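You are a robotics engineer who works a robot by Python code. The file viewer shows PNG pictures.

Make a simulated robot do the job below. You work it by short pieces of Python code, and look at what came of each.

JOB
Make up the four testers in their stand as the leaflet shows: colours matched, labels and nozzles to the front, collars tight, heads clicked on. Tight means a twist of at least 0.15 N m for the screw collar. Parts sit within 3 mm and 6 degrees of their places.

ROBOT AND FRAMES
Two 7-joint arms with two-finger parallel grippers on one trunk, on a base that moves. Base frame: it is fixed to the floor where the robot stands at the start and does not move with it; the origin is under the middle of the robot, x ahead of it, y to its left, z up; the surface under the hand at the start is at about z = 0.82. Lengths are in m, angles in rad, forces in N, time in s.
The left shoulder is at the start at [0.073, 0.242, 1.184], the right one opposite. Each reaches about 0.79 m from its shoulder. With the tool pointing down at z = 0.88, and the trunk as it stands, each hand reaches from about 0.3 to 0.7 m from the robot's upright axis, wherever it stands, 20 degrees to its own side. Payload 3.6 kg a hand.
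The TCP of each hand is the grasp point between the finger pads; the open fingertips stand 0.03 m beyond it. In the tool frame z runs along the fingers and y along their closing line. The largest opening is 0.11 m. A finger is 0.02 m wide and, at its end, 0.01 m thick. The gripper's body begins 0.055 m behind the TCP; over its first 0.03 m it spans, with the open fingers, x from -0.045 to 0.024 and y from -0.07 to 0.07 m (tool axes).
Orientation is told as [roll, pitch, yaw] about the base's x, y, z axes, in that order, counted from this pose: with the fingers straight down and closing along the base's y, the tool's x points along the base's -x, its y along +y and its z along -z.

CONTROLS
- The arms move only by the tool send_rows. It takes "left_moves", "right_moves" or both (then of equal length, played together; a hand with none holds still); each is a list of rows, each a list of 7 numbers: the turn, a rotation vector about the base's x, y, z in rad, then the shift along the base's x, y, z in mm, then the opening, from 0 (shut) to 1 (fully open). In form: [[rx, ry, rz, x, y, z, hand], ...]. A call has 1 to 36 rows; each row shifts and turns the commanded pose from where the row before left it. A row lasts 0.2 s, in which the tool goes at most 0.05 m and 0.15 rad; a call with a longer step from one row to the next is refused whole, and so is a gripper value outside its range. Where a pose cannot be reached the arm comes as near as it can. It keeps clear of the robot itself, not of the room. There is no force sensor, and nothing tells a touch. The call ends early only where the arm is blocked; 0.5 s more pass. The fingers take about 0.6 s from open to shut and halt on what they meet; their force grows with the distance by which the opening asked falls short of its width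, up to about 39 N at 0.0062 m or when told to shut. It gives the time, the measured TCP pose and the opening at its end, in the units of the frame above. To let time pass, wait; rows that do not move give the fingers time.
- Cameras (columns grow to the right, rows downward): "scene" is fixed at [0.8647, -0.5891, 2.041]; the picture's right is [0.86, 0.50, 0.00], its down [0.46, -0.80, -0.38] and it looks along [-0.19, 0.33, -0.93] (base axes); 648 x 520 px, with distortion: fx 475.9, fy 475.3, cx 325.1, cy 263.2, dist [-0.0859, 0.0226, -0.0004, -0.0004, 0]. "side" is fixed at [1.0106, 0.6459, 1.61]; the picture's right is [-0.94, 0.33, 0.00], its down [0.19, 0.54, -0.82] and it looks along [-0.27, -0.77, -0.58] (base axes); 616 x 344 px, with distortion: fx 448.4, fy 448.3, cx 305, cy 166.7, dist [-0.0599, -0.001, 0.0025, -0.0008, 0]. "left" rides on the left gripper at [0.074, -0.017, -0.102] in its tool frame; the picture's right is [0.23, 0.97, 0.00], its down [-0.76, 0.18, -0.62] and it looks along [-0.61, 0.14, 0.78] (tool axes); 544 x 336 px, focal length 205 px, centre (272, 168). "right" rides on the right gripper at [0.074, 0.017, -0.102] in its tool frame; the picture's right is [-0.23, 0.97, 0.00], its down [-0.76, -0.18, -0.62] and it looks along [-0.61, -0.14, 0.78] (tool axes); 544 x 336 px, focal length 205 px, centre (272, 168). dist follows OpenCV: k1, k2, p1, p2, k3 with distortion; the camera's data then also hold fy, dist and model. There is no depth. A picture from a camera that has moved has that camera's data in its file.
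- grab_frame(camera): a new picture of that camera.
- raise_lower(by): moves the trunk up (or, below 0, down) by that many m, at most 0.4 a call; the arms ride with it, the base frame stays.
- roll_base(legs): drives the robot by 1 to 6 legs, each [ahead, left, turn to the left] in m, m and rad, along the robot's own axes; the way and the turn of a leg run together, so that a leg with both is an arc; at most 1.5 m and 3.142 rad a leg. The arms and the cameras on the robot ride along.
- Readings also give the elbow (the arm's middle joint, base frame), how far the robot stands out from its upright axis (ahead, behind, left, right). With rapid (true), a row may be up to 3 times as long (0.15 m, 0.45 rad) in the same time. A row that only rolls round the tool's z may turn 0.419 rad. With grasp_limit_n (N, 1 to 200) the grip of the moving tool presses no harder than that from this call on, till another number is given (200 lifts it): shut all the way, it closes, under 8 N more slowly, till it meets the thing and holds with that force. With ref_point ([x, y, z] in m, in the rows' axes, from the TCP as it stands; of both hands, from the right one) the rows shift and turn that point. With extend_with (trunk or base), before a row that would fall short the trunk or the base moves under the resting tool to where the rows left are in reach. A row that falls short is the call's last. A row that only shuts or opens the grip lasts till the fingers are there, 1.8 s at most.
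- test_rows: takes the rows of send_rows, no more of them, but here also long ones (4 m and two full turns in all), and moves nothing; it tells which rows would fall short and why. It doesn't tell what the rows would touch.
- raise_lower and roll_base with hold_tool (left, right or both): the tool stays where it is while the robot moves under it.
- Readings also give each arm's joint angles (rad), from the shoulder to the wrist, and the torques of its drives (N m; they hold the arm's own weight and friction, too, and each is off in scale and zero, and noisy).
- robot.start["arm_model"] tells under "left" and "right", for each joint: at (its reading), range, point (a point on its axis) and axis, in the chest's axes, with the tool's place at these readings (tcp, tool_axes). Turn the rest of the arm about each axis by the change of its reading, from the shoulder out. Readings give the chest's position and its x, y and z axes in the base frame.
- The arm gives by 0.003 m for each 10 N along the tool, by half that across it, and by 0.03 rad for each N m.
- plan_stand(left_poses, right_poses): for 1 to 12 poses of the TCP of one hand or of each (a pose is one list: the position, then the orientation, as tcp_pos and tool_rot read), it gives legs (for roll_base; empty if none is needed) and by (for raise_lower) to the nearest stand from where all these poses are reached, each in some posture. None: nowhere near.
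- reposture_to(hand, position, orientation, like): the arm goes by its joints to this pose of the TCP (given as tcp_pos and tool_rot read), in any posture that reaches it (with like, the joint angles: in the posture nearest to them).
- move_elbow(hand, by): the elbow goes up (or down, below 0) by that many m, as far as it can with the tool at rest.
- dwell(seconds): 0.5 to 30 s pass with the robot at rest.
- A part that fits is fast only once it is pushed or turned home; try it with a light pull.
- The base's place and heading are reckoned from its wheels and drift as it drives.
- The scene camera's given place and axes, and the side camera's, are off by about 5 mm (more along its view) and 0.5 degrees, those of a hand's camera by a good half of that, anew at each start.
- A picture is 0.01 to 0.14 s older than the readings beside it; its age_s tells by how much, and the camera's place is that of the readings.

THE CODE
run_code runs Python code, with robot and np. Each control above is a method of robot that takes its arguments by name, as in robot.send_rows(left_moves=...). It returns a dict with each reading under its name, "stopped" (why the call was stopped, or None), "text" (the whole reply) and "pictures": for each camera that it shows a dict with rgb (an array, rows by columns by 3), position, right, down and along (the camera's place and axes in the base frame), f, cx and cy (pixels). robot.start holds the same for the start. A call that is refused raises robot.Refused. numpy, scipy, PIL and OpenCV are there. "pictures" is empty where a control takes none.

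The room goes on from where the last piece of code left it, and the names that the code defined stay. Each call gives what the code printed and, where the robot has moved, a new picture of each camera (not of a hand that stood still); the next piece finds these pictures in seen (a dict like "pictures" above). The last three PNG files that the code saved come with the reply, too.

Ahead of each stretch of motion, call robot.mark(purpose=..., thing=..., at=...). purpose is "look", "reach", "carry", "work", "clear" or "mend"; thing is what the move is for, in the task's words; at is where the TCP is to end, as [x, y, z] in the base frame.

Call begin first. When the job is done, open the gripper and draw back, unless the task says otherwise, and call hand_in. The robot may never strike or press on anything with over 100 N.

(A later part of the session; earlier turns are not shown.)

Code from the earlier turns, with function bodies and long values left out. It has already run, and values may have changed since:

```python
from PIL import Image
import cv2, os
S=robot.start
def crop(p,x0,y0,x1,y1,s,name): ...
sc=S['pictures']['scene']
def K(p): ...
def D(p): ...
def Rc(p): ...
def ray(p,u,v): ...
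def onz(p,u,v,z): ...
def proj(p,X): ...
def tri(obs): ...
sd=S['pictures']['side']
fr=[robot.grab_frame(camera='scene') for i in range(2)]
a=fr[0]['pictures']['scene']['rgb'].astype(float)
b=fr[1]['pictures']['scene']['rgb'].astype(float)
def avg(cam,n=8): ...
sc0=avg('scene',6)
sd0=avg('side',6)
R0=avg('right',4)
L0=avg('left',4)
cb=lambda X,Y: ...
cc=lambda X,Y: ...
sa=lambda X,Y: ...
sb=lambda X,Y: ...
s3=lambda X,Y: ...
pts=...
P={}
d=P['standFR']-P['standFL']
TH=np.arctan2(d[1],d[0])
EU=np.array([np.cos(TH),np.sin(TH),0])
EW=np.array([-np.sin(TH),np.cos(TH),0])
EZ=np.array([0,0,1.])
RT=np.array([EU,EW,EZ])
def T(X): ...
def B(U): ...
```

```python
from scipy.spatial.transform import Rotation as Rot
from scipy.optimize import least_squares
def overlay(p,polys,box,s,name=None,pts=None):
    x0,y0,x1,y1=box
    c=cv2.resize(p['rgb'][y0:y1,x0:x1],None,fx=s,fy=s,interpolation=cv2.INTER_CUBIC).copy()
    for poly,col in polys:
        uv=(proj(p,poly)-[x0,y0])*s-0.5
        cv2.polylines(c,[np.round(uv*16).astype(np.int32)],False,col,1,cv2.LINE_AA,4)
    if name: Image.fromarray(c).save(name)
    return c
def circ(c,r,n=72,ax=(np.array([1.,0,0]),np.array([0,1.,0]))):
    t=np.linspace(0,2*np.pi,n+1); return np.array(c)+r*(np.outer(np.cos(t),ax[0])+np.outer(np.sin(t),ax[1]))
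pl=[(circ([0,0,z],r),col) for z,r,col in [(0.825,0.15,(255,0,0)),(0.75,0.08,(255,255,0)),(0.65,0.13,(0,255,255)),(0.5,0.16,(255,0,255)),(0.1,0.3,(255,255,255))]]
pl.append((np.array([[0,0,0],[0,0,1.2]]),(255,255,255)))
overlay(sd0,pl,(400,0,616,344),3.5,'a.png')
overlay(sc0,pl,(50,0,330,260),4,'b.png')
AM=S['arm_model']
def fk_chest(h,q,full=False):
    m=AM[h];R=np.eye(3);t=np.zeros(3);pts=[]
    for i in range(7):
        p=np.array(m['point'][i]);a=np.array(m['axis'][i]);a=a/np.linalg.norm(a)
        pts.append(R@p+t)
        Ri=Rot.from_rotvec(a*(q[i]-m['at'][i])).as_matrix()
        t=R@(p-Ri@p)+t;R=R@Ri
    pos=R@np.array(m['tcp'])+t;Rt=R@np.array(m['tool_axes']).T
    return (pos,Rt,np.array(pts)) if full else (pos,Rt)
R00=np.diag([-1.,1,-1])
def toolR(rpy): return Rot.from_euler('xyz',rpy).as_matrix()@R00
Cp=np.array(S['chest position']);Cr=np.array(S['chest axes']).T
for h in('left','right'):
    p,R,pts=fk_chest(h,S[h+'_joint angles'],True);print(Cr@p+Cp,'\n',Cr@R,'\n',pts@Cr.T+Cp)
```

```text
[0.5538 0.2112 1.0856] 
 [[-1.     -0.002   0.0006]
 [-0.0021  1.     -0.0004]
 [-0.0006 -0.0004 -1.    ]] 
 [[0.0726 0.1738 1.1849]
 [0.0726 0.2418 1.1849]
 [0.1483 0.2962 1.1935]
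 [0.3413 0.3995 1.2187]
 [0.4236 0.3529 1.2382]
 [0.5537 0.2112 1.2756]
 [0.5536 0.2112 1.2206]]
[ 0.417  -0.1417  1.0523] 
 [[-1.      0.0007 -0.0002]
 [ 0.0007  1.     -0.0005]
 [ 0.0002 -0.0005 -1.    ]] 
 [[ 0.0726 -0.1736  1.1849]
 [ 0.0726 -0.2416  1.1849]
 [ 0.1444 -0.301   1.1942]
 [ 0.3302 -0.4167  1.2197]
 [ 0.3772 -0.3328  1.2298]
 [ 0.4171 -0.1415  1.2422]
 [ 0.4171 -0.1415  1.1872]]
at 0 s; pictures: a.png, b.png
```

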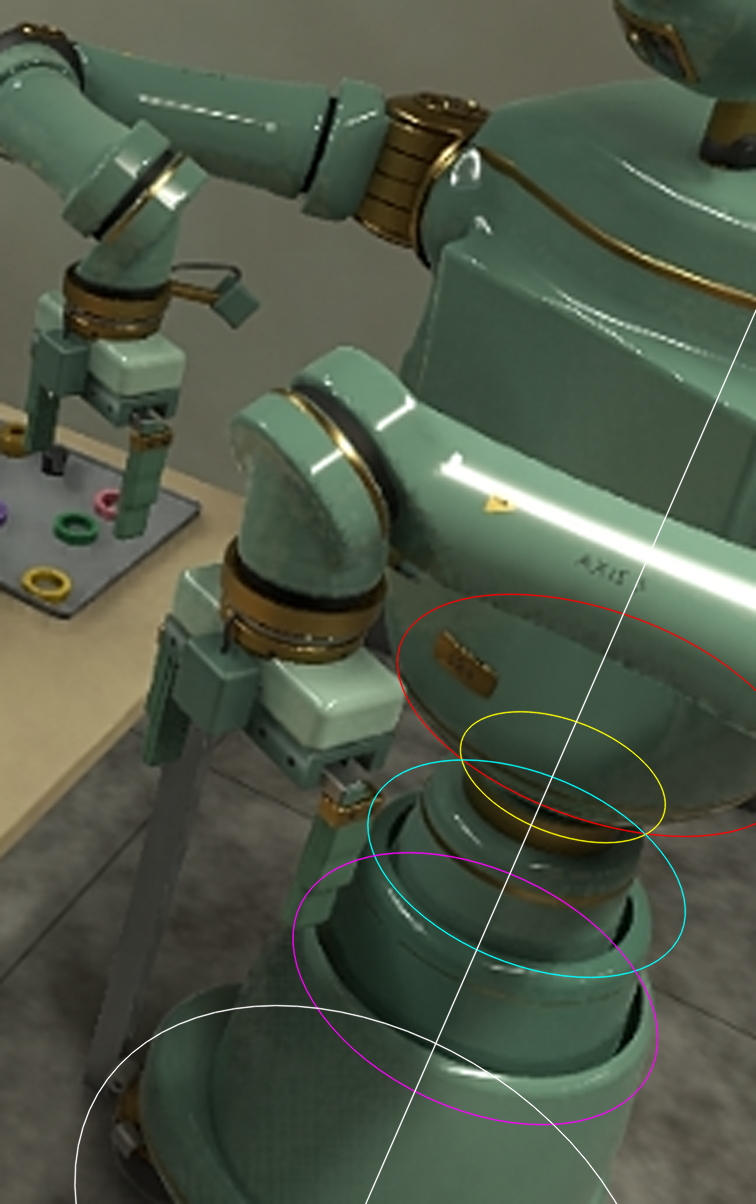

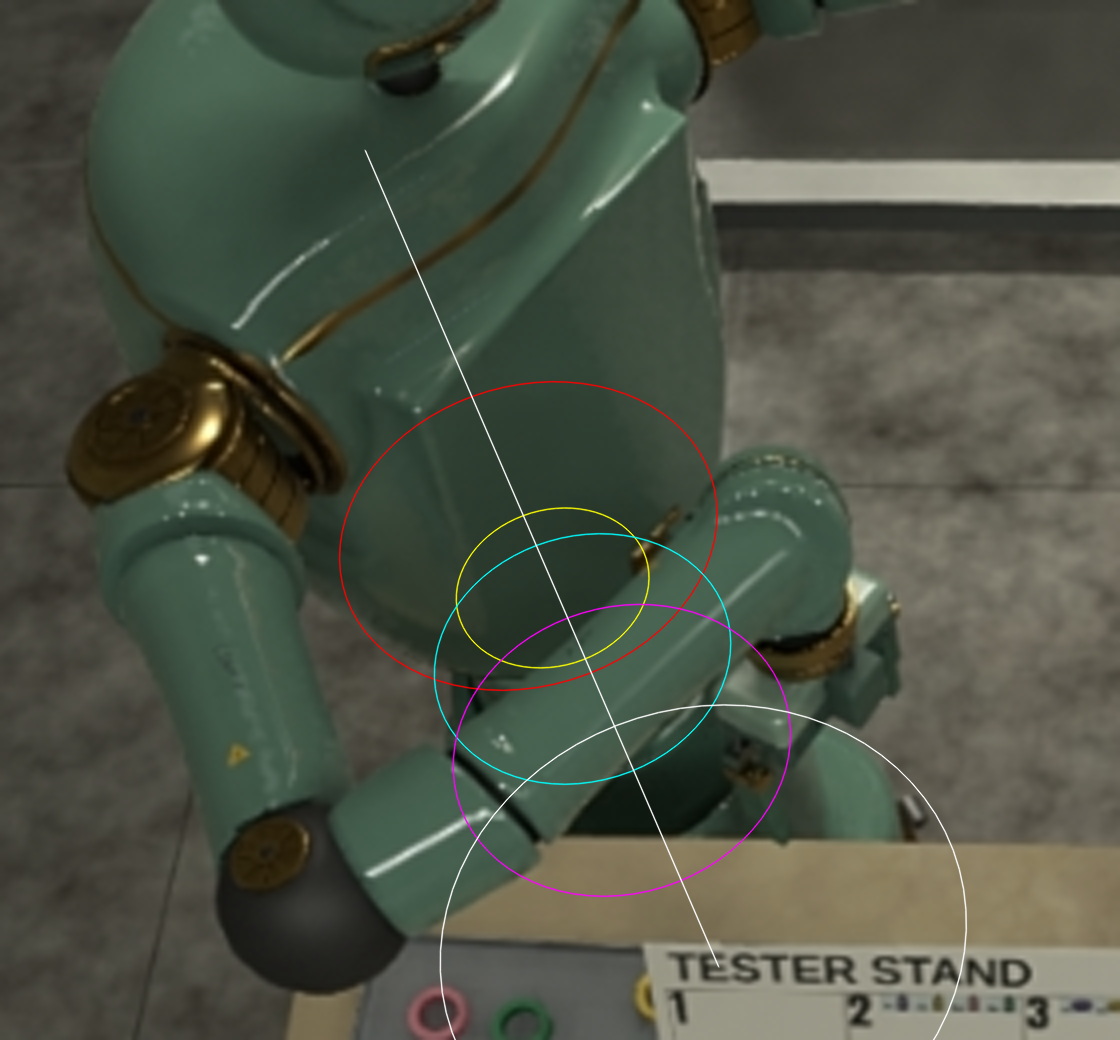

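```python
from scipy.ndimage import map_coordinates, gaussian_filter
def camtool(p,r,h):
    R=toolR(r[h+'_tool_rot']);t=np.array(r[h+'_tcp_pos'])
    return R.T@(p['position']-t), (Rc(p)@R)
for h,p in(('left',L0),('right',R0),('left',S['pictures']['left']),('right',S['pictures']['right'])): print(h,*camtool(p,S,h))
ZT=0.825
def boxedges(c,yaw,a,b,z0,z1):
    e1=np.array([np.cos(yaw),np.sin(yaw),0]);e2=np.array([-np.sin(yaw),np.cos(yaw),0]);c=np.array([c[0],c[1],0.])
    cs=[c+s1*a/2*e1+s2*b/2*e2 for s1,s2 in((1,1),(-1,1),(-1,-1),(1,-1),(1,1))]
    cs=np.array(cs)
    out=[cs+[0,0,z0],cs+[0,0,z1]]+[np.array([k+[0,0,z0],k+[0,0,z1]]) for k in cs[:4]]
    return out
def bottle_polys(c,yaw,a=0.048,b=0.048,z0=ZT,hb=0.113,hn=0.137,rn=0.0125):
    pl=[(e,(255,0,0)) for e in boxedges(c,yaw,a,b,z0,z0+hb)]
    pl+=[(circ([c[0],c[1],z0+hn],rn),(0,255,255)),(circ([c[0],c[1],z0+hb],rn),(0,255,255))]
    return pl
for nm,o in dict(g1=sa(1116,265),g2=sa(1197,312),g3=sa(1270,262),p1=sa(738,347),p2=sa(835,391),p3=sa(898,310),u1=sa(1230,170),u2=sa(1333,192),u3=sa(1362,131),u4=sa(1258,112),y1=sb(216,197),y2=sb(298,209),y3=sb(345,184)).items(): print(nm,T(onz(*o,0.937)))
for nm,o in dict(g1=sa(1112,422),g2=sa(1189,476),g3=sa(1257,423),p1=sa(756,509),p2=sa(843,548),p3=sa(906,474),y1=sb(216,376),y2=sb(296,390),y3=sb(335,357)).items(): print('bot',nm,T(onz(*o,ZT)))
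crop(L0,0,30,200,200,7,'a.png')
crop(sd0,240,190,385,295,10,'b.png')
crop(sc0,328,198,458,278,11,'c.png')
```

```text
left [ 0.0723 -0.019  -0.1033] [[ 0.2282  0.9736  0.0008]
 [-0.7611  0.179  -0.6234]
 [-0.6071  0.1417  0.7819]]
right [ 0.075   0.0179 -0.1027] [[-0.2264  0.9741 -0.0012]
 [-0.7618 -0.1778 -0.623 ]
 [-0.6069 -0.1401  0.7822]]
left [ 0.0723 -0.019  -0.1033] [[ 0.2282  0.9736  0.0008]
 [-0.7611  0.179  -0.6234]
 [-0.6071  0.1417  0.7819]]
right [ 0.075   0.0179 -0.1027] [[-0.2264  0.9741 -0.0012]
 [-0.7618 -0.1778 -0.623 ]
 [-0.6069 -0.1401  0.7822]]
g1 [ 0.6453 -0.3618  0.937 ]
g2 [ 0.6444 -0.3182  0.937 ]
g3 [ 0.5997 -0.3134  0.937 ]
p1 [ 0.7865 -0.447   0.937 ]
p2 [ 0.7769 -0.3996  0.937 ]
p3 [ 0.7271 -0.4128  0.937 ]
u1 [ 0.5636 -0.3628  0.937 ]
u2 [ 0.5447 -0.3192  0.937 ]
u3 [ 0.5013 -0.3337  0.937 ]
u4 [ 0.5224 -0.3779  0.937 ]
y1 [ 0.0341 -0.8826  0.937 ]
y2 [ 0.0174 -0.8417  0.937 ]
y3 [-0.0236 -0.8431  0.937 ]
bot g1 [ 0.635  -0.3693  0.825 ]
bot g2 [ 0.6367 -0.3224  0.825 ]
bot g3 [ 0.5907 -0.3186  0.825 ]
bot p1 [ 0.7803 -0.4545  0.825 ]
bot p2 [ 0.7697 -0.41    0.825 ]
bot p3 [ 0.7211 -0.4188  0.825 ]
bot y1 [ 0.0203 -0.8914  0.825 ]
bot y2 [ 0.0041 -0.8488  0.825 ]
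bot y3 [-0.0405 -0.8574  0.825 ]
at 0 s; pictures: a.png, b.png, c.png
```

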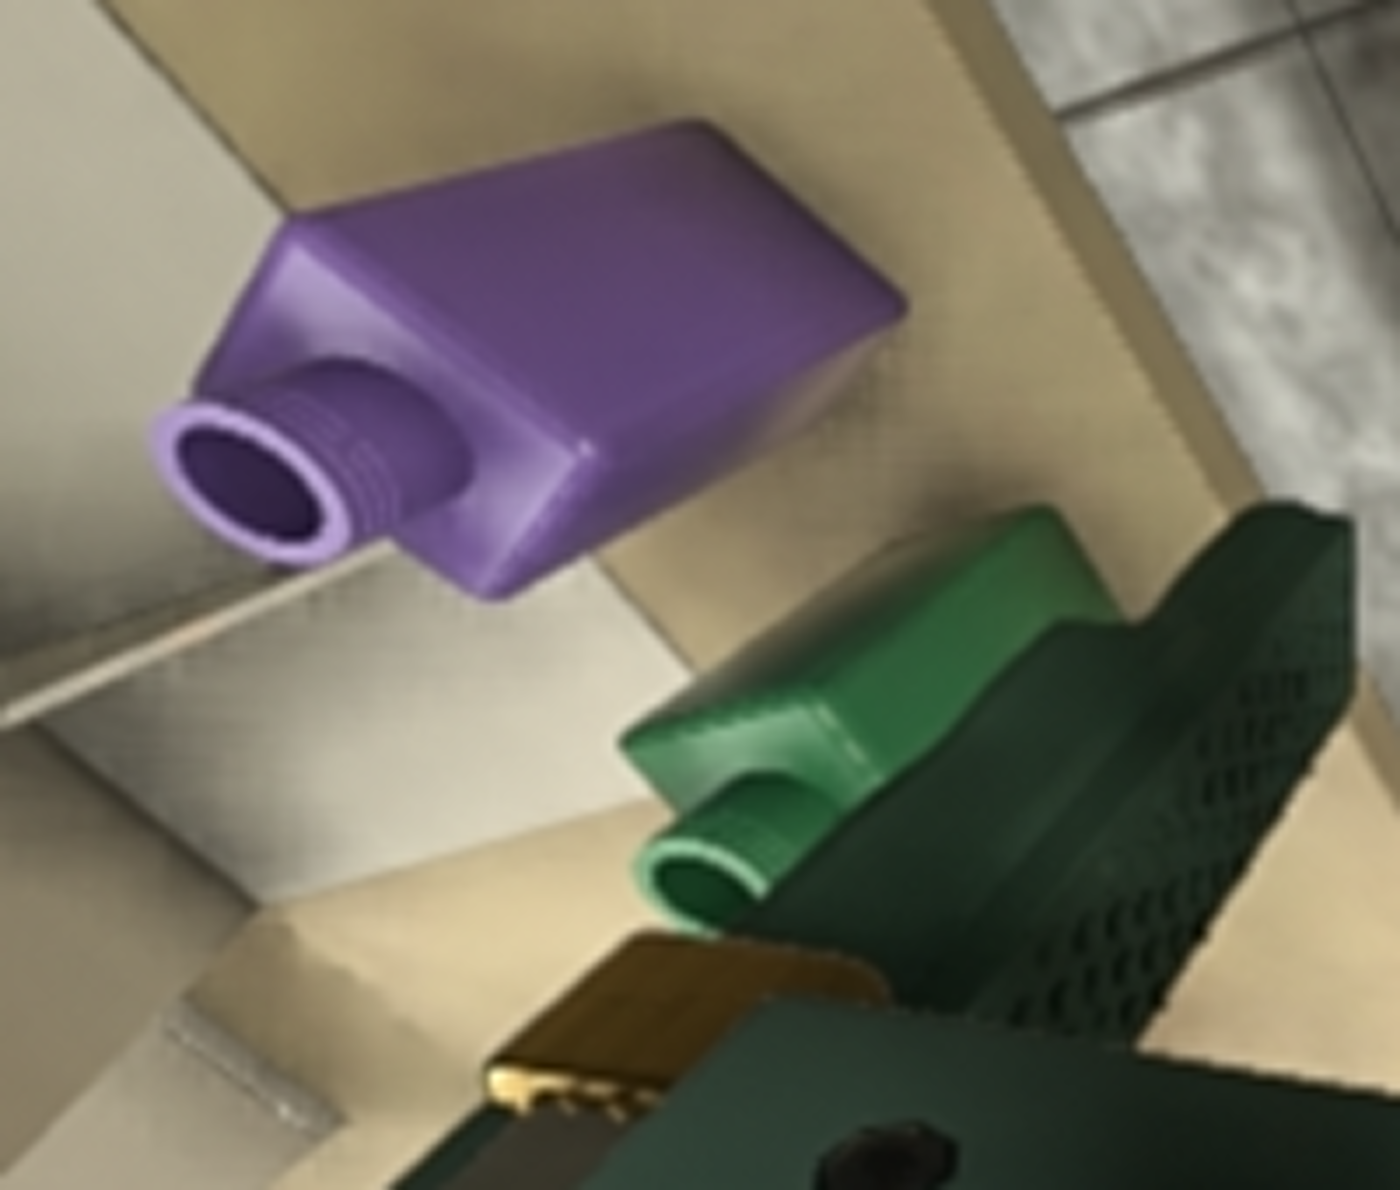

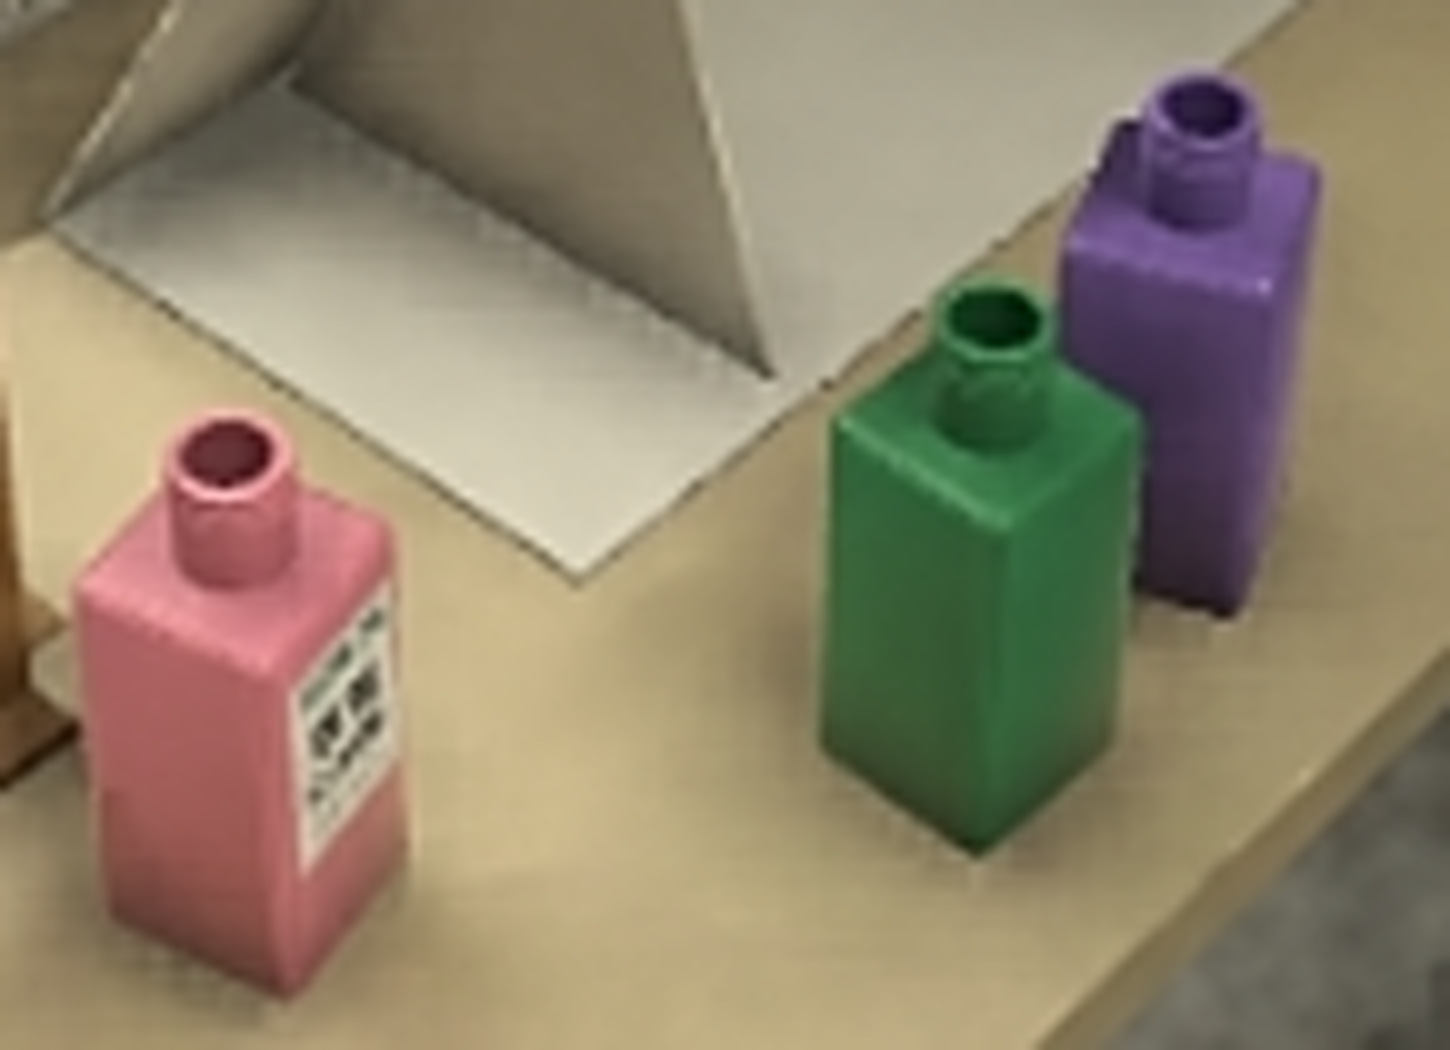

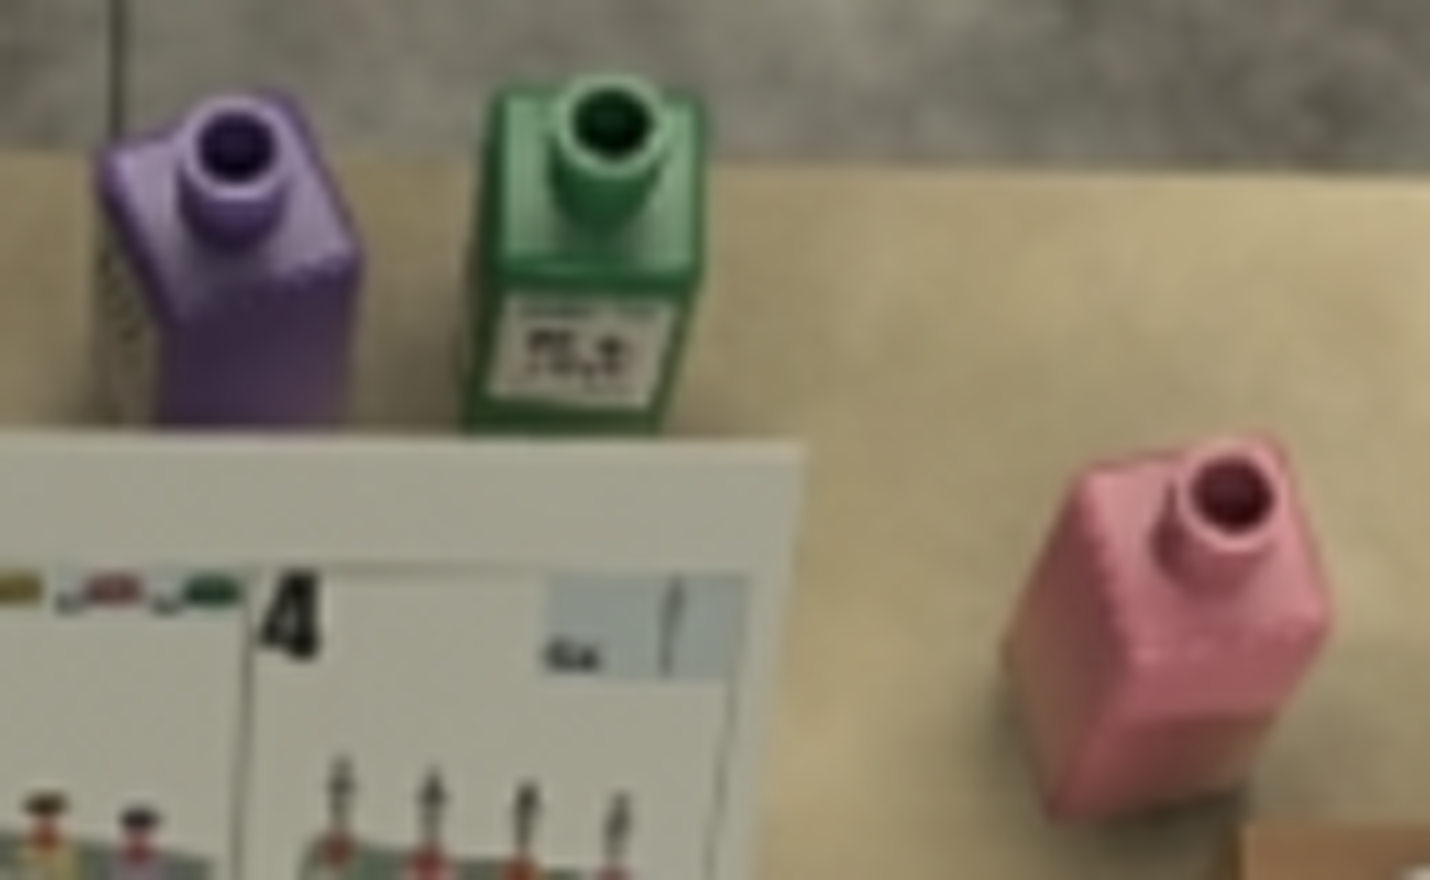

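```python
def toolcam(p,r,h):
    t,R=camtool(p,r,h);q=dict(p);q['position']=t;q['right'],q['down'],q['along']=R;return q
def finger_polys(o):
    pl=[]
    for s in(1,-1):
        y0=s*o/2;y1=s*(o/2+0.01)
        pl.append((np.array([[.01,y0,-.03],[.01,y0,.03],[-.01,y0,.03],[-.01,y0,-.03]]),(255,0,0)))
        pl.append((np.array([[.01,y0,.03],[.01,y1,.03],[.01,y1,.01]]),(255,255,0)))
    return pl
def gam(p,g=0.55):
    q=dict(p);q['rgb']=(255*(p['rgb']/255.)**g).astype(np.uint8);return q
a=overlay(gam(toolcam(L0,S,'left')),finger_polys(0.1097),(90,85,440,235),4.2,'a.png')
b=overlay(gam(toolcam(R0,S,'right')),finger_polys(0.1099),(110,85,460,235),4.2,'b.png')
```

```text
at 0 s; pictures: a.png, b.png
```

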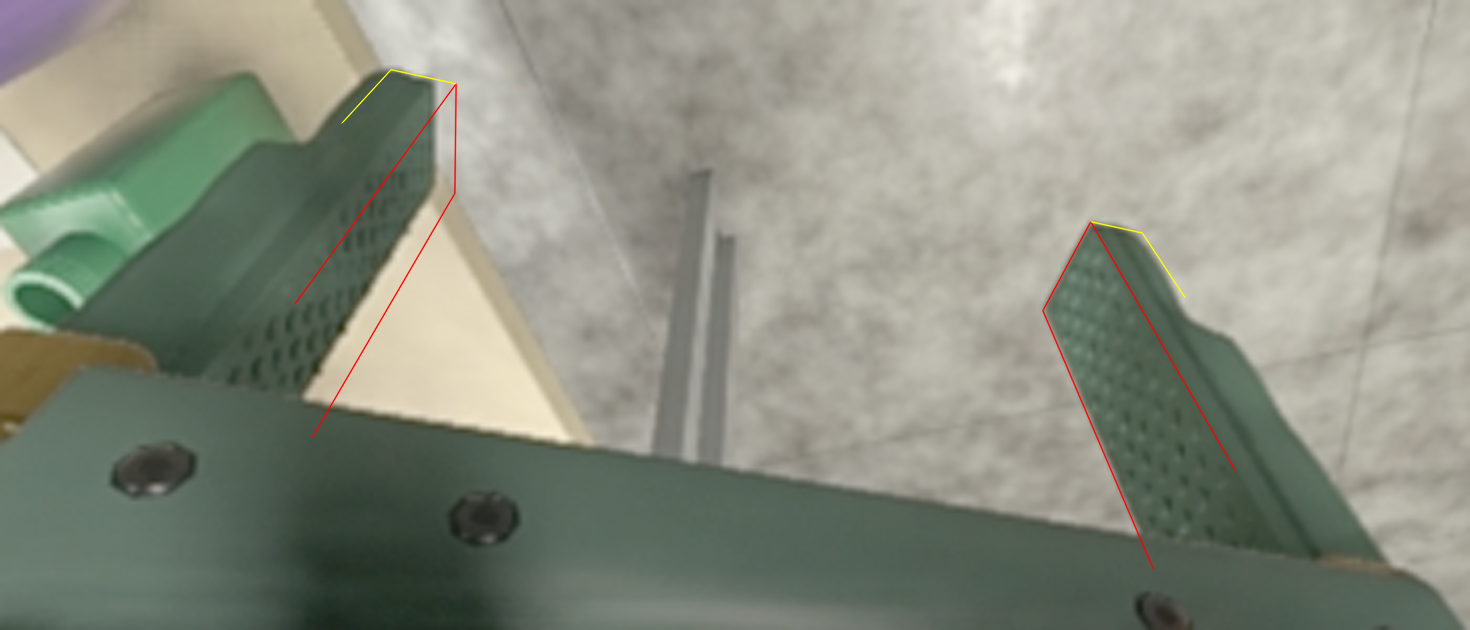

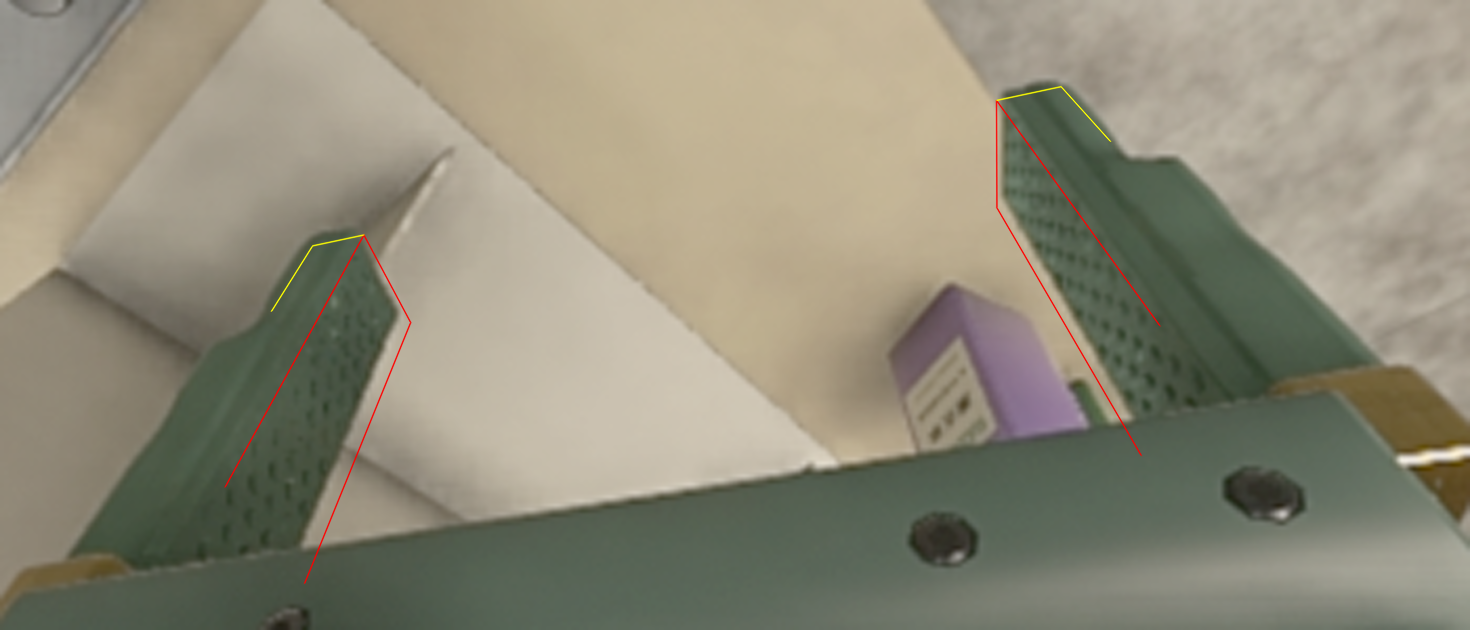

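```python
crop(R0,0,0,225,170,6,'a.png')
crop(sc0,118,230,228,345,11,'b.png')
crop(sd0,355,105,465,180,13,'c.png')
```

```text
at 0 s; pictures: a.png, b.png, c.png
```

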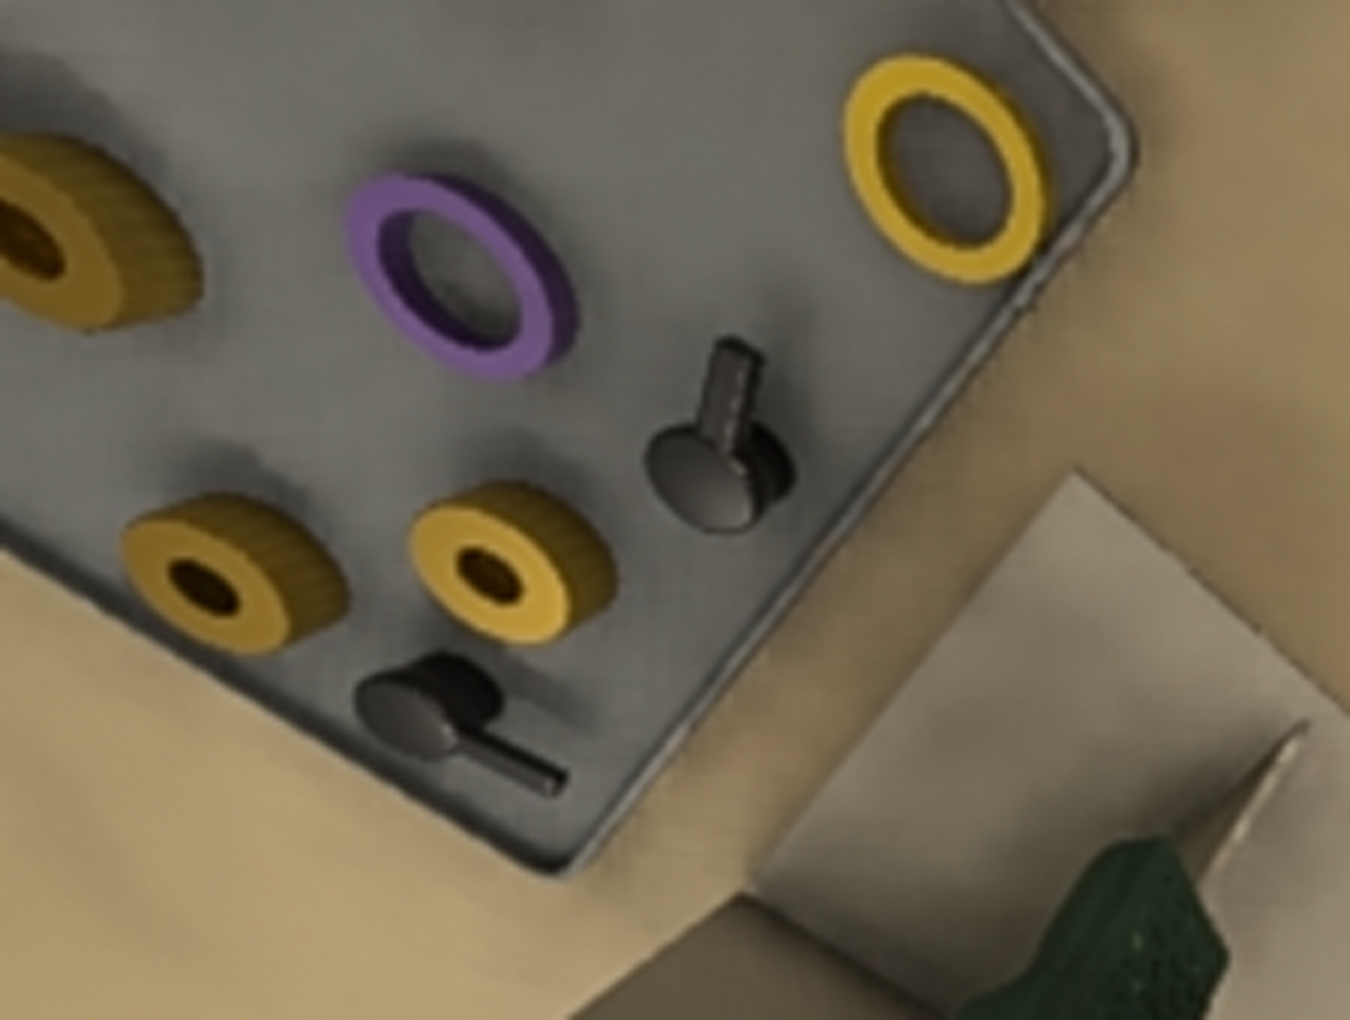

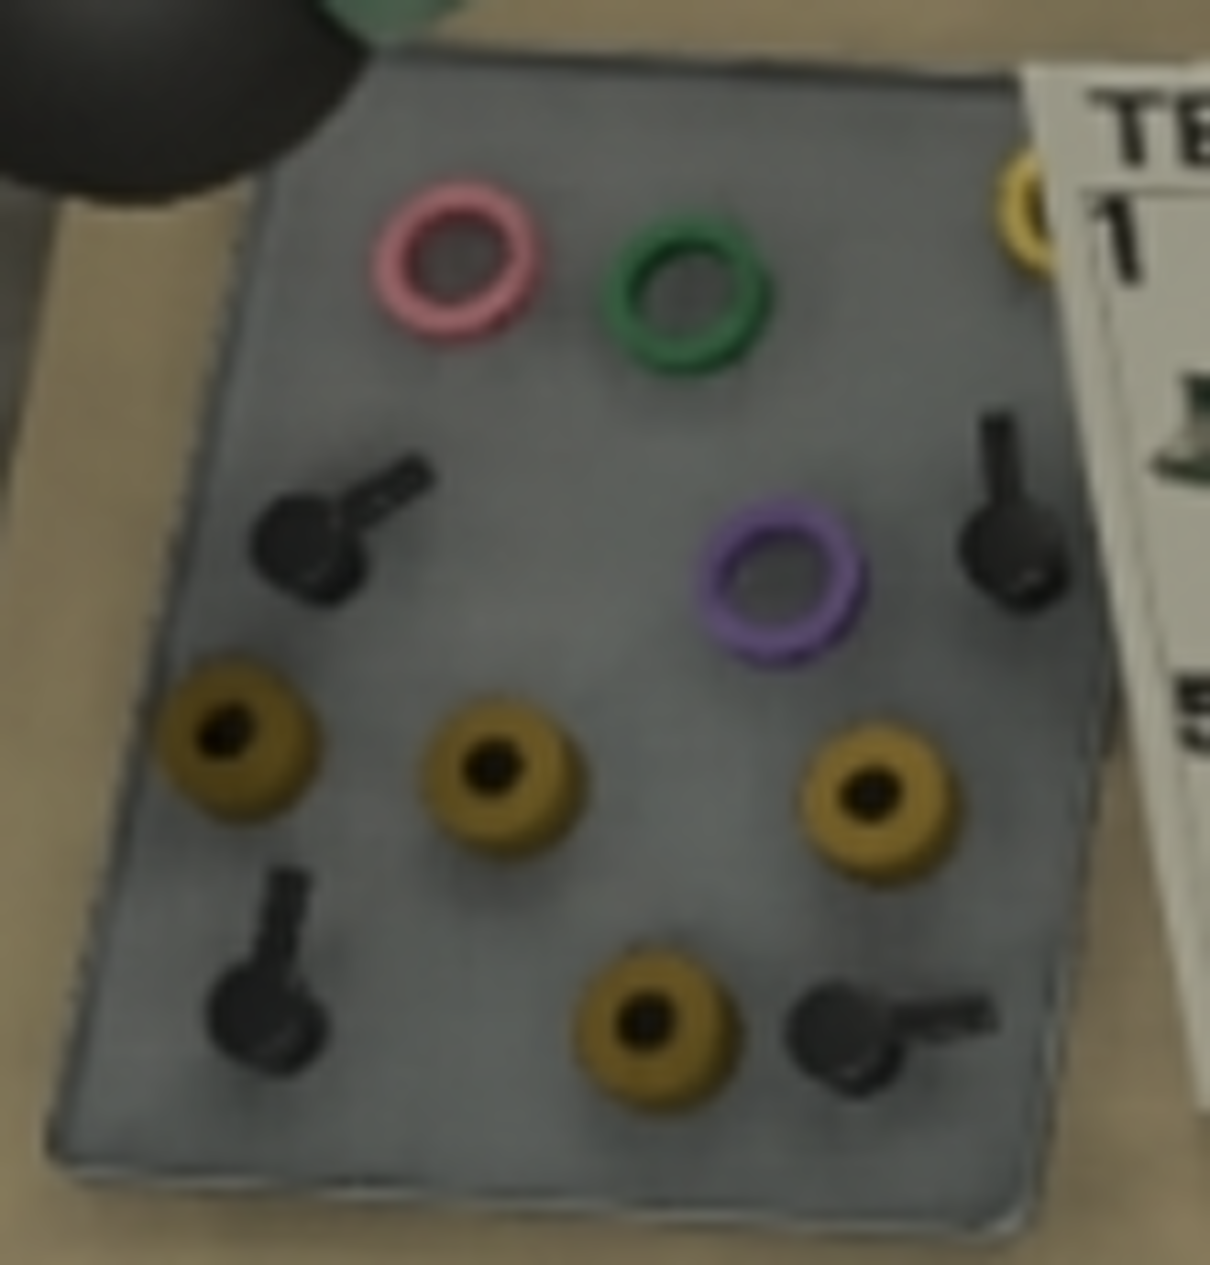

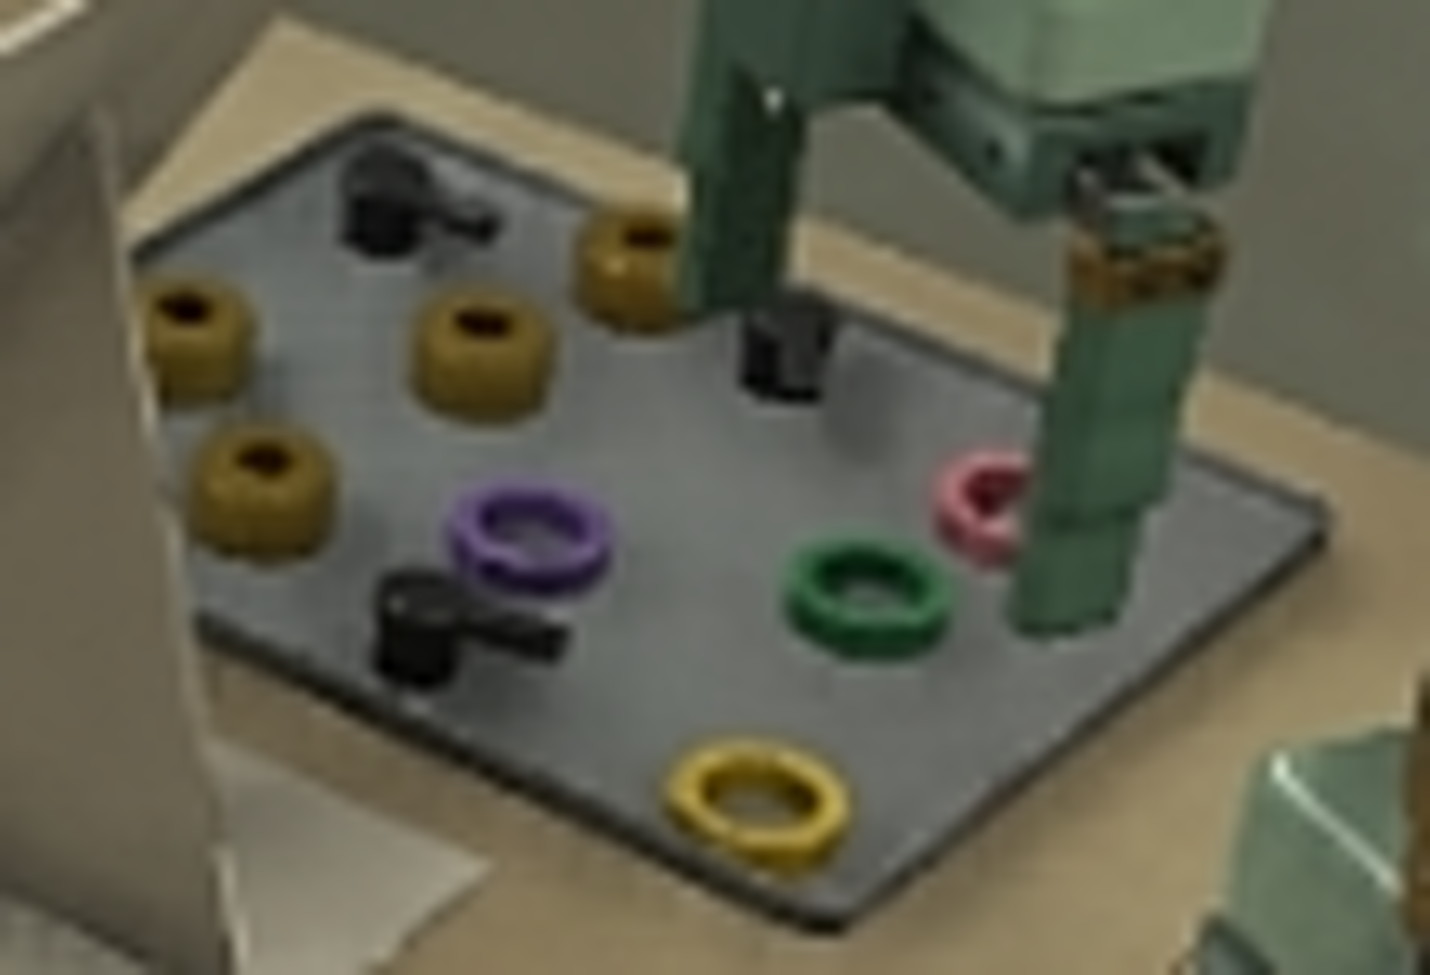

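```python
def corr(p,x):
    q=dict(p);R=Rot.from_rotvec(x[3:6]).as_matrix()
    q['position']=np.array(p['position'])+x[:3]
    q['right'],q['down'],q['along']=Rc(p)@R.T
    return q
cams0=dict(sc=sc0,sd=sd0,R=R0,L=L0)
OB=[]
def add(n,c,x0,y0,s,X,Y): OB.append((n,c,x0+X/s,y0+Y/s))
for k,o in pts.items() if isinstance(pts,dict) else []: pass
raw={
'purple_top':[cc(147,80),sa(1301,103)],'green_top':[cc(319,70),sa(1197,209)],'pink_top':[cc(599,238),sa(815,275)],'yellow_top':[cb(90,1105),sb(279,138)],
'pump1':[cc(714,410),sa(571,146)],'pump2':[cc(829,412),sa(464,212)],'pump3':[cc(943,415),sa(350,282)],'pump4':[cc(1058,417),sa(229,358)],
'racktop_a':[cc(605,391),sa(693,183)],'racktop_b':[cc(609,487),sa(620,140)],'racktop_c':[cc(1103,397),sa(191,523)],'racktop_d':[cc(1116,492),sa(120,460)],
'standscrewR':[cc(541,975),s3(138,692)],'standFR':[cc(531,1074),s3(88,592)],'standFL':[cb(836,1056),s3(716,245)],
'backboardR':[cc(547,795),s3(235,580)],'backboardL':[cb(832,775),s3(882,213)],'leafTL':[cb(606,205),sb(706,262)],'leafTR':[cc(405,217),s3(742,362)],'leafBR':[cc(345,695),s3(510,733)]}
for k,o in raw.items():
    OB.append((k,'sc',o[0][1],o[0][2]));OB.append((k,'sd',o[1][1],o[1][2]))
for n,X,Y in [('collar_b',491,576),('collar_c',204,587),('ring_purple',451,281),('ring_yellow',944,170),('headA',702,478),('headB',405,717),('easelBL',1075,467)]: add(n,'R',0,0,6,X,Y)
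for n,X,Y in [('collar_d',224,731),('collar_a',491,766),('collar_b',871,794),('collar_c',645,1022),('ring_green',685,291),('ring_purple',778,577),('headA',1008,543),('headB',835,1028),('headC',255,1007)]: add(n,'sc',118,230,11,X,Y)
for n,X,Y in [('collar_a',483,324),('collar_b',263,459),('collar_c',185,309),('collar_d',648,238),('ring_purple',530,525),('ring_green',868,583),('ring_yellow',758,787),('headA',415,597),('headC',385,172),('easelBL',492,864)]: add(n,'sd',355,105,13,X,Y)
add('purple_top','L',0,30,7,252,484);add('green_top','L',0,30,7,712,888)
add('easelBR','L',0,30,7,258,908);add('easelBR','sd',240,190,10,578,583)
names=sorted({o[0] for o in OB})
X0=np.array([tri([(cams0[c],u,v) for n,c,u,v in OB if n==k])[0] for k in names])
cn=list(cams0);sig=dict(sc=(.005,.0087),sd=(.005,.0087),R=(.002,.004),L=(.002,.004))
def res(x):
    cs={c:corr(cams0[c],x[6*i:6*i+6]) for i,c in enumerate(cn)};X=x[24:].reshape(-1,3);G=dict(zip(names,X))
    r=[(proj(cs[c],G[n])[0]-[u,v])/0.3 for n,c,u,v in OB]
    for i,c in enumerate(cn): r+= [x[6*i:6*i+3]/sig[c][0],x[6*i+3:6*i+6]/sig[c][1]]
    for g in(['purple_top','green_top','pink_top','yellow_top'],['pump1','pump2','pump3','pump4'],['collar_a','collar_b','collar_c','collar_d'],['ring_purple','ring_green','ring_yellow'],['easelBL','easelBR']):
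        z=np.array([G[k][2] for k in g]);r.append((z-z.mean())/0.0003)
    return np.concatenate(r)
sol=least_squares(res,np.r_[np.zeros(24),X0.ravel()],x_scale=1e-3)
print(np.sqrt(np.mean(sol.fun**2)));print(sol.x[:24].reshape(4,6))
CX={c:sol.x[6*i:6*i+6] for i,c in enumerate(cn)}
G=dict(zip(names,sol.x[24:].reshape(-1,3)))
SC=corr(sc0,CX['sc']);SD=corr(sd0,CX['sd'])
G['ring_pink']=onz(SC,118+455/11,230+256/11,G['ring_green'][2]);G['headD']=onz(SC,118+300/11,230+540/11,G['headC'][2])
d=G['standFR']-G['standFL']; TH=np.arctan2(d[1],d[0]); print(np.degrees(TH))
EU=np.array([np.cos(TH),np.sin(TH),0]);EW=np.array([-np.sin(TH),np.cos(TH),0]);RT=np.array([EU,EW,EZ])
for k in G: print(k,T(G[k]))
```

```text
6.801031217509862
[[-0.0442  0.0089  0.0199 -0.0088 -0.0317 -0.0131]
 [-0.0243  0.0681 -0.0221 -0.0472 -0.0556 -0.0178]
 [-0.0063  0.0134 -0.0044  0.0185  0.0042 -0.0259]
 [ 0.0172 -0.0257  0.0048  0.1588  0.1063  0.0376]]
27.920884368032837
backboardL [ 0.3074 -0.6879  0.913 ]
backboardR [ 0.7253 -0.6879  0.924 ]
collar_a [ 0.0313 -0.5439  0.8183]
collar_b [ 0.1278 -0.5485  0.8185]
collar_c [ 0.0783 -0.6071  0.8184]
collar_d [-0.0372 -0.5364  0.8181]
easelBL [ 0.2158 -0.4209  0.8014]
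easelBR [ 0.6275 -0.4726  0.8022]
green_top [ 0.6205 -0.2979  0.9285]
headA [ 0.1549 -0.483   0.8188]
headB [ 0.1264 -0.6073  0.8204]
headC [-0.0174 -0.6077  0.8219]
leafBR [ 0.6453 -0.619   0.8207]
leafTL [ 0.2013 -0.4545  1.0593]
leafTR [ 0.6362 -0.4515  1.0737]
pink_top [ 0.7617 -0.4055  0.932 ]
pump1 [ 0.802  -0.5102  0.9893]
pump2 [ 0.8586 -0.5104  0.9895]
pump3 [ 0.915  -0.511   0.9898]
pump4 [ 0.9718 -0.5111  0.99  ]
purple_top [ 0.5362 -0.3069  0.9291]
racktop_a [ 0.7591 -0.4882  0.9487]
racktop_b [ 0.7587 -0.5391  0.9483]
racktop_c [ 1.0157 -0.4854  0.9544]
racktop_d [ 1.0163 -0.5366  0.9549]
ring_green [ 0.0597 -0.4108  0.8032]
ring_purple [ 0.0916 -0.4907  0.8038]
ring_yellow [ 0.1595 -0.385   0.8033]
standFL [ 0.3116 -0.8157  0.8544]
standFR [ 0.7277 -0.8157  0.8625]
standscrewR [ 0.7414 -0.7651  0.8357]
yellow_top [-0.0217 -0.859   0.9312]
ring_pink [-0.004  -0.4023  0.8032]
headD [-0.025  -0.4876  0.8219]
at 0 s; pictures: none, as the robot has not moved
```

```python
OB=[o for o in OB if o[0]!='easelBR']
names=sorted({o[0] for o in OB})
X0=np.array([tri([(cams0[c],u,v) for n,c,u,v in OB if n==k])[0] for k in names])
def res(x):
    cs={c:corr(cams0[c],x[6*i:6*i+6]) for i,c in enumerate(cn)};X=x[24:].reshape(-1,3);G=dict(zip(names,X))
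    r=[(proj(cs[c],G[n])[0]-[u,v])/0.3 for n,c,u,v in OB]
    for i,c in enumerate(cn): r+= [x[6*i:6*i+3]/sig[c][0],x[6*i+3:6*i+6]/sig[c][1]]
    for g in(['purple_top','green_top','pink_top','yellow_top'],['pump1','pump2','pump3','pump4'],['collar_a','collar_b','collar_c','collar_d'],['ring_purple','ring_green','ring_yellow']):
        z=np.array([G[k][2] for k in g]);r.append((z-z.mean())/0.0003)
    return np.concatenate(r)
sol=least_squares(res,np.r_[np.zeros(24),X0.ravel()],x_scale=1e-3)
print(np.sqrt(np.mean(sol.fun**2)));print(sol.x[:24].reshape(4,6))
for o,r in zip(OB,sol.fun[:2*len(OB)].reshape(-1,2)*.3):
    if np.abs(r).max()>.4: print(o[:2],r)
CX={c:sol.x[6*i:6*i+6] for i,c in enumerate(cn)}
G=dict(zip(names,sol.x[24:].reshape(-1,3)))
SC=corr(sc0,CX['sc']);SD=corr(sd0,CX['sd'])
G['ring_pink']=onz(SC,118+455/11,230+256/11,G['ring_green'][2]);G['headD']=onz(SC,118+300/11,230+540/11,G['headC'][2])
d=G['standFR']-G['standFL']; TH=np.arctan2(d[1],d[0]); print(np.degrees(TH))
EU=np.array([np.cos(TH),np.sin(TH),0]);EW=np.array([-np.sin(TH),np.cos(TH),0]);RT=np.array([EU,EW,EZ])
for k in G: print(k,T(G[k]))
```

```text
0.4510154723525905
[[-0.0007 -0.0013 -0.0068  0.0006  0.     -0.0029]
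 [-0.0007  0.0055  0.0019  0.0038  0.0024  0.0003]
 [ 0.0004 -0.0012  0.0002 -0.0012 -0.0008 -0.0008]
 [-0.0002  0.0006  0.0006  0.0011 -0.0019 -0.0012]]
('yellow_top', 'sd') [ 0.4465 -0.0278]
('headA', 'sd') [ 0.5609 -0.0903]
28.658815030964362
backboardL [ 0.3075 -0.7023  0.9195]
backboardR [ 0.7162 -0.7023  0.9184]
collar_a [ 0.0363 -0.5595  0.8422]
collar_b [ 0.1301 -0.5639  0.8422]
collar_c [ 0.0825 -0.6215  0.8422]
collar_d [-0.0313 -0.5521  0.8421]
easelBL [ 0.2121 -0.4409  0.8219]
green_top [ 0.6127 -0.3361  0.9548]
headA [ 0.1557 -0.4999  0.8425]
headB [ 0.1288 -0.6221  0.8435]
headC [-0.0111 -0.6215  0.8441]
leafBR [ 0.6343 -0.6318  0.822 ]
leafTL [ 0.2116 -0.4838  1.0837]
leafTR [ 0.6324 -0.4808  1.0846]
pink_top [ 0.7517 -0.4288  0.955 ]
pump1 [ 0.7914 -0.5334  0.9903]
pump2 [ 0.8467 -0.5333  0.9903]
pump3 [ 0.9018 -0.5336  0.9903]
pump4 [ 0.9572 -0.5332  0.9903]
purple_top [ 0.5249 -0.3453  0.9551]
racktop_a [ 0.7483 -0.5104  0.9547]
racktop_b [ 0.7484 -0.5593  0.9513]
racktop_c [ 0.9988 -0.5076  0.9527]
racktop_d [ 0.9999 -0.5569  0.9504]
ring_green [ 0.0633 -0.4299  0.8331]
ring_purple [ 0.0968 -0.5058  0.8331]
ring_yellow [ 0.1603 -0.4032  0.8332]
standFL [ 0.3085 -0.825   0.8513]
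standFR [ 0.7174 -0.825   0.8478]
standscrewR [ 0.7297 -0.7746  0.8243]
yellow_top [-0.0066 -0.8689  0.955 ]
ring_pink [ 0.003  -0.422   0.8331]
headD [-0.0196 -0.5032  0.8441]
at 0 s; pictures: none, as the robot has not moved
```

```python
def wrap(a): return (a+np.pi)%(2*np.pi)-np.pi
def Rz(a): return Rot.from_rotvec([0,0,a]).as_matrix()
rad=np.radians;deg=np.degrees
LIM={h:np.array(AM[h]['range']) for h in AM}
def ik(h,pos,R,q0,elz=0.03):
    # pos,R in chest axes; elbow kept about level
    def f(q):
        p,Rt,pt=fk_chest(h,q,True)
        e=Cr@pt[3]
        return np.r_[(p-pos)*1000,Rot.from_matrix(Rt@R.T).as_rotvec()*200,(e[2]-elz)*5,(q-q0)*0.05]
    lo=LIM[h][:,0].copy();hi=LIM[h][:,1].copy();lo[6]=-9;hi[6]=9
    s=least_squares(f,np.clip(q0,lo+1e-3,hi-1e-3),bounds=(lo,hi))
    return s.x,np.linalg.norm(s.fun[:3])
def ik_stand(h,stand,U,phi,q0=None,elz=0.0,dz=0):
    # stand=(u,w,heading deg) table frame ; U table coords ; phi facing deg in table frame
    Rs=Rz(rad(stand[2]));pl=Rs.T@(np.array(U)-[stand[0],stand[1],dz])
    R=Rz(rad(phi-stand[2]))@R00
    q0=np.array(S[h+'_joint angles']) if q0 is None else q0
    q,e=ik(h,Cr.T@(pl-Cp),Cr.T@R,q0,elz)
    pt=fk_chest(h,q,True)[2]@Cr.T+Cp
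    pt=pt@Rs.T+[stand[0],stand[1],dz]
    return q,e,pt
def show(h,stand,U,phi,**k):
    q,e,pt=ik_stand(h,stand,U,phi,**k);print(h,U,phi,'err %.1f'%e,'q',np.round(q,2),'elbow',np.round(pt[3],3))
st=(0.3,0.05,-50)
for phi in(-70,20,-160): show('right',st,[0.525,-0.345,0.915],phi)
for phi in(-90,0,-180): show('left',st,[0.613,-0.336,0.915],phi)
st=(0.4,-1.2,90)
for phi in(90,0,-90,180): show('right',st,[0.663,-0.775,0.92],phi)
for phi in(90,0,-90,180): show('left',st,[0.363,-0.775,0.92],phi)
# bottle yaw overlays
yw=dict(green=-90-2,purple=-90+23,pink=-90+14,yellow=-90+15)
pl=[]
for k in yw: pl+=bottle_polys(G[k+'_top'],TH+rad(yw[k]),z0=0.82,hb=0.11,hn=0.135,a=.048,b=.048)
overlay(SD,pl,(240,190,385,295),10,'a.png');overlay(SC,pl,(328,198,458,278),11,'b.png');overlay(corr(L0,CX['L']),pl,(0,30,200,200),6,'c.png');
```

```text
right [0.525, -0.345, 0.915] -70 err 0.0 q [ 1.76  0.43 -1.87  1.82 -2.06  1.53 -1.86] elbow [ 0.27  -0.455  1.187]
right [0.525, -0.345, 0.915] 20 err 0.0 q [ 1.76  0.43 -1.87  1.82 -2.06  1.53 -3.43] elbow [ 0.27  -0.455  1.187]
right [0.525, -0.345, 0.915] -160 err 0.0 q [ 1.75  0.43 -1.87  1.82 -2.06  1.53 -0.29] elbow [ 0.27  -0.455  1.187]
left [0.613, -0.336, 0.915] -90 err 0.0 q [ 1.75  0.1  -1.88  1.39  2.11 -1.51  1.01] elbow [ 0.737 -0.087  1.187]
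left [0.613, -0.336, 0.915] 0 err 0.0 q [ 1.76  0.1  -1.89  1.39  2.11 -1.51  2.58] elbow [ 0.736 -0.088  1.187]
left [0.613, -0.336, 0.915] -180 err 0.0 q [ 1.75  0.1  -1.88  1.39  2.11 -1.52 -0.56] elbow [ 0.737 -0.087  1.187]
right [0.663, -0.775, 0.92] 90 err 0.0 q [ 1.78  1.01 -1.9   2.05 -2.13  1.56 -2.54] elbow [ 0.89  -0.937  1.187]
right [0.663, -0.775, 0.92] 0 err 0.0 q [ 1.78  1.01 -1.9   2.05 -2.13  1.56 -0.98] elbow [ 0.89  -0.937  1.187]
right [0.663, -0.775, 0.92] -90 err 0.0 q [ 1.78  1.01 -1.89  2.05 -2.14  1.56  0.59] elbow [ 0.891 -0.937  1.186]
right [0.663, -0.775, 0.92] 180 err 0.0 q [ 1.78  1.01 -1.9   2.05 -2.13  1.56 -4.11] elbow [ 0.89  -0.937  1.188]
left [0.363, -0.775, 0.92] 90 err 0.0 q [ 1.75  0.32 -1.85  1.82  1.99 -1.55  1.96] elbow [ 0.088 -0.822  1.187]
left [0.363, -0.775, 0.92] 0 err 0.0 q [ 1.75  0.32 -1.85  1.82  1.99 -1.55  0.39] elbow [ 0.088 -0.822  1.187]
left [0.363, -0.775, 0.92] -90 err 0.0 q [ 1.75  0.32 -1.85  1.82  1.99 -1.55  5.1 ] elbow [ 0.088 -0.822  1.188]
left [0.363, -0.775, 0.92] 180 err 0.0 q [ 1.75  0.32 -1.85  1.82  1.99 -1.55  3.53] elbow [ 0.088 -0.822  1.187]
at 0 s; pictures: a.png, b.png, c.png
```

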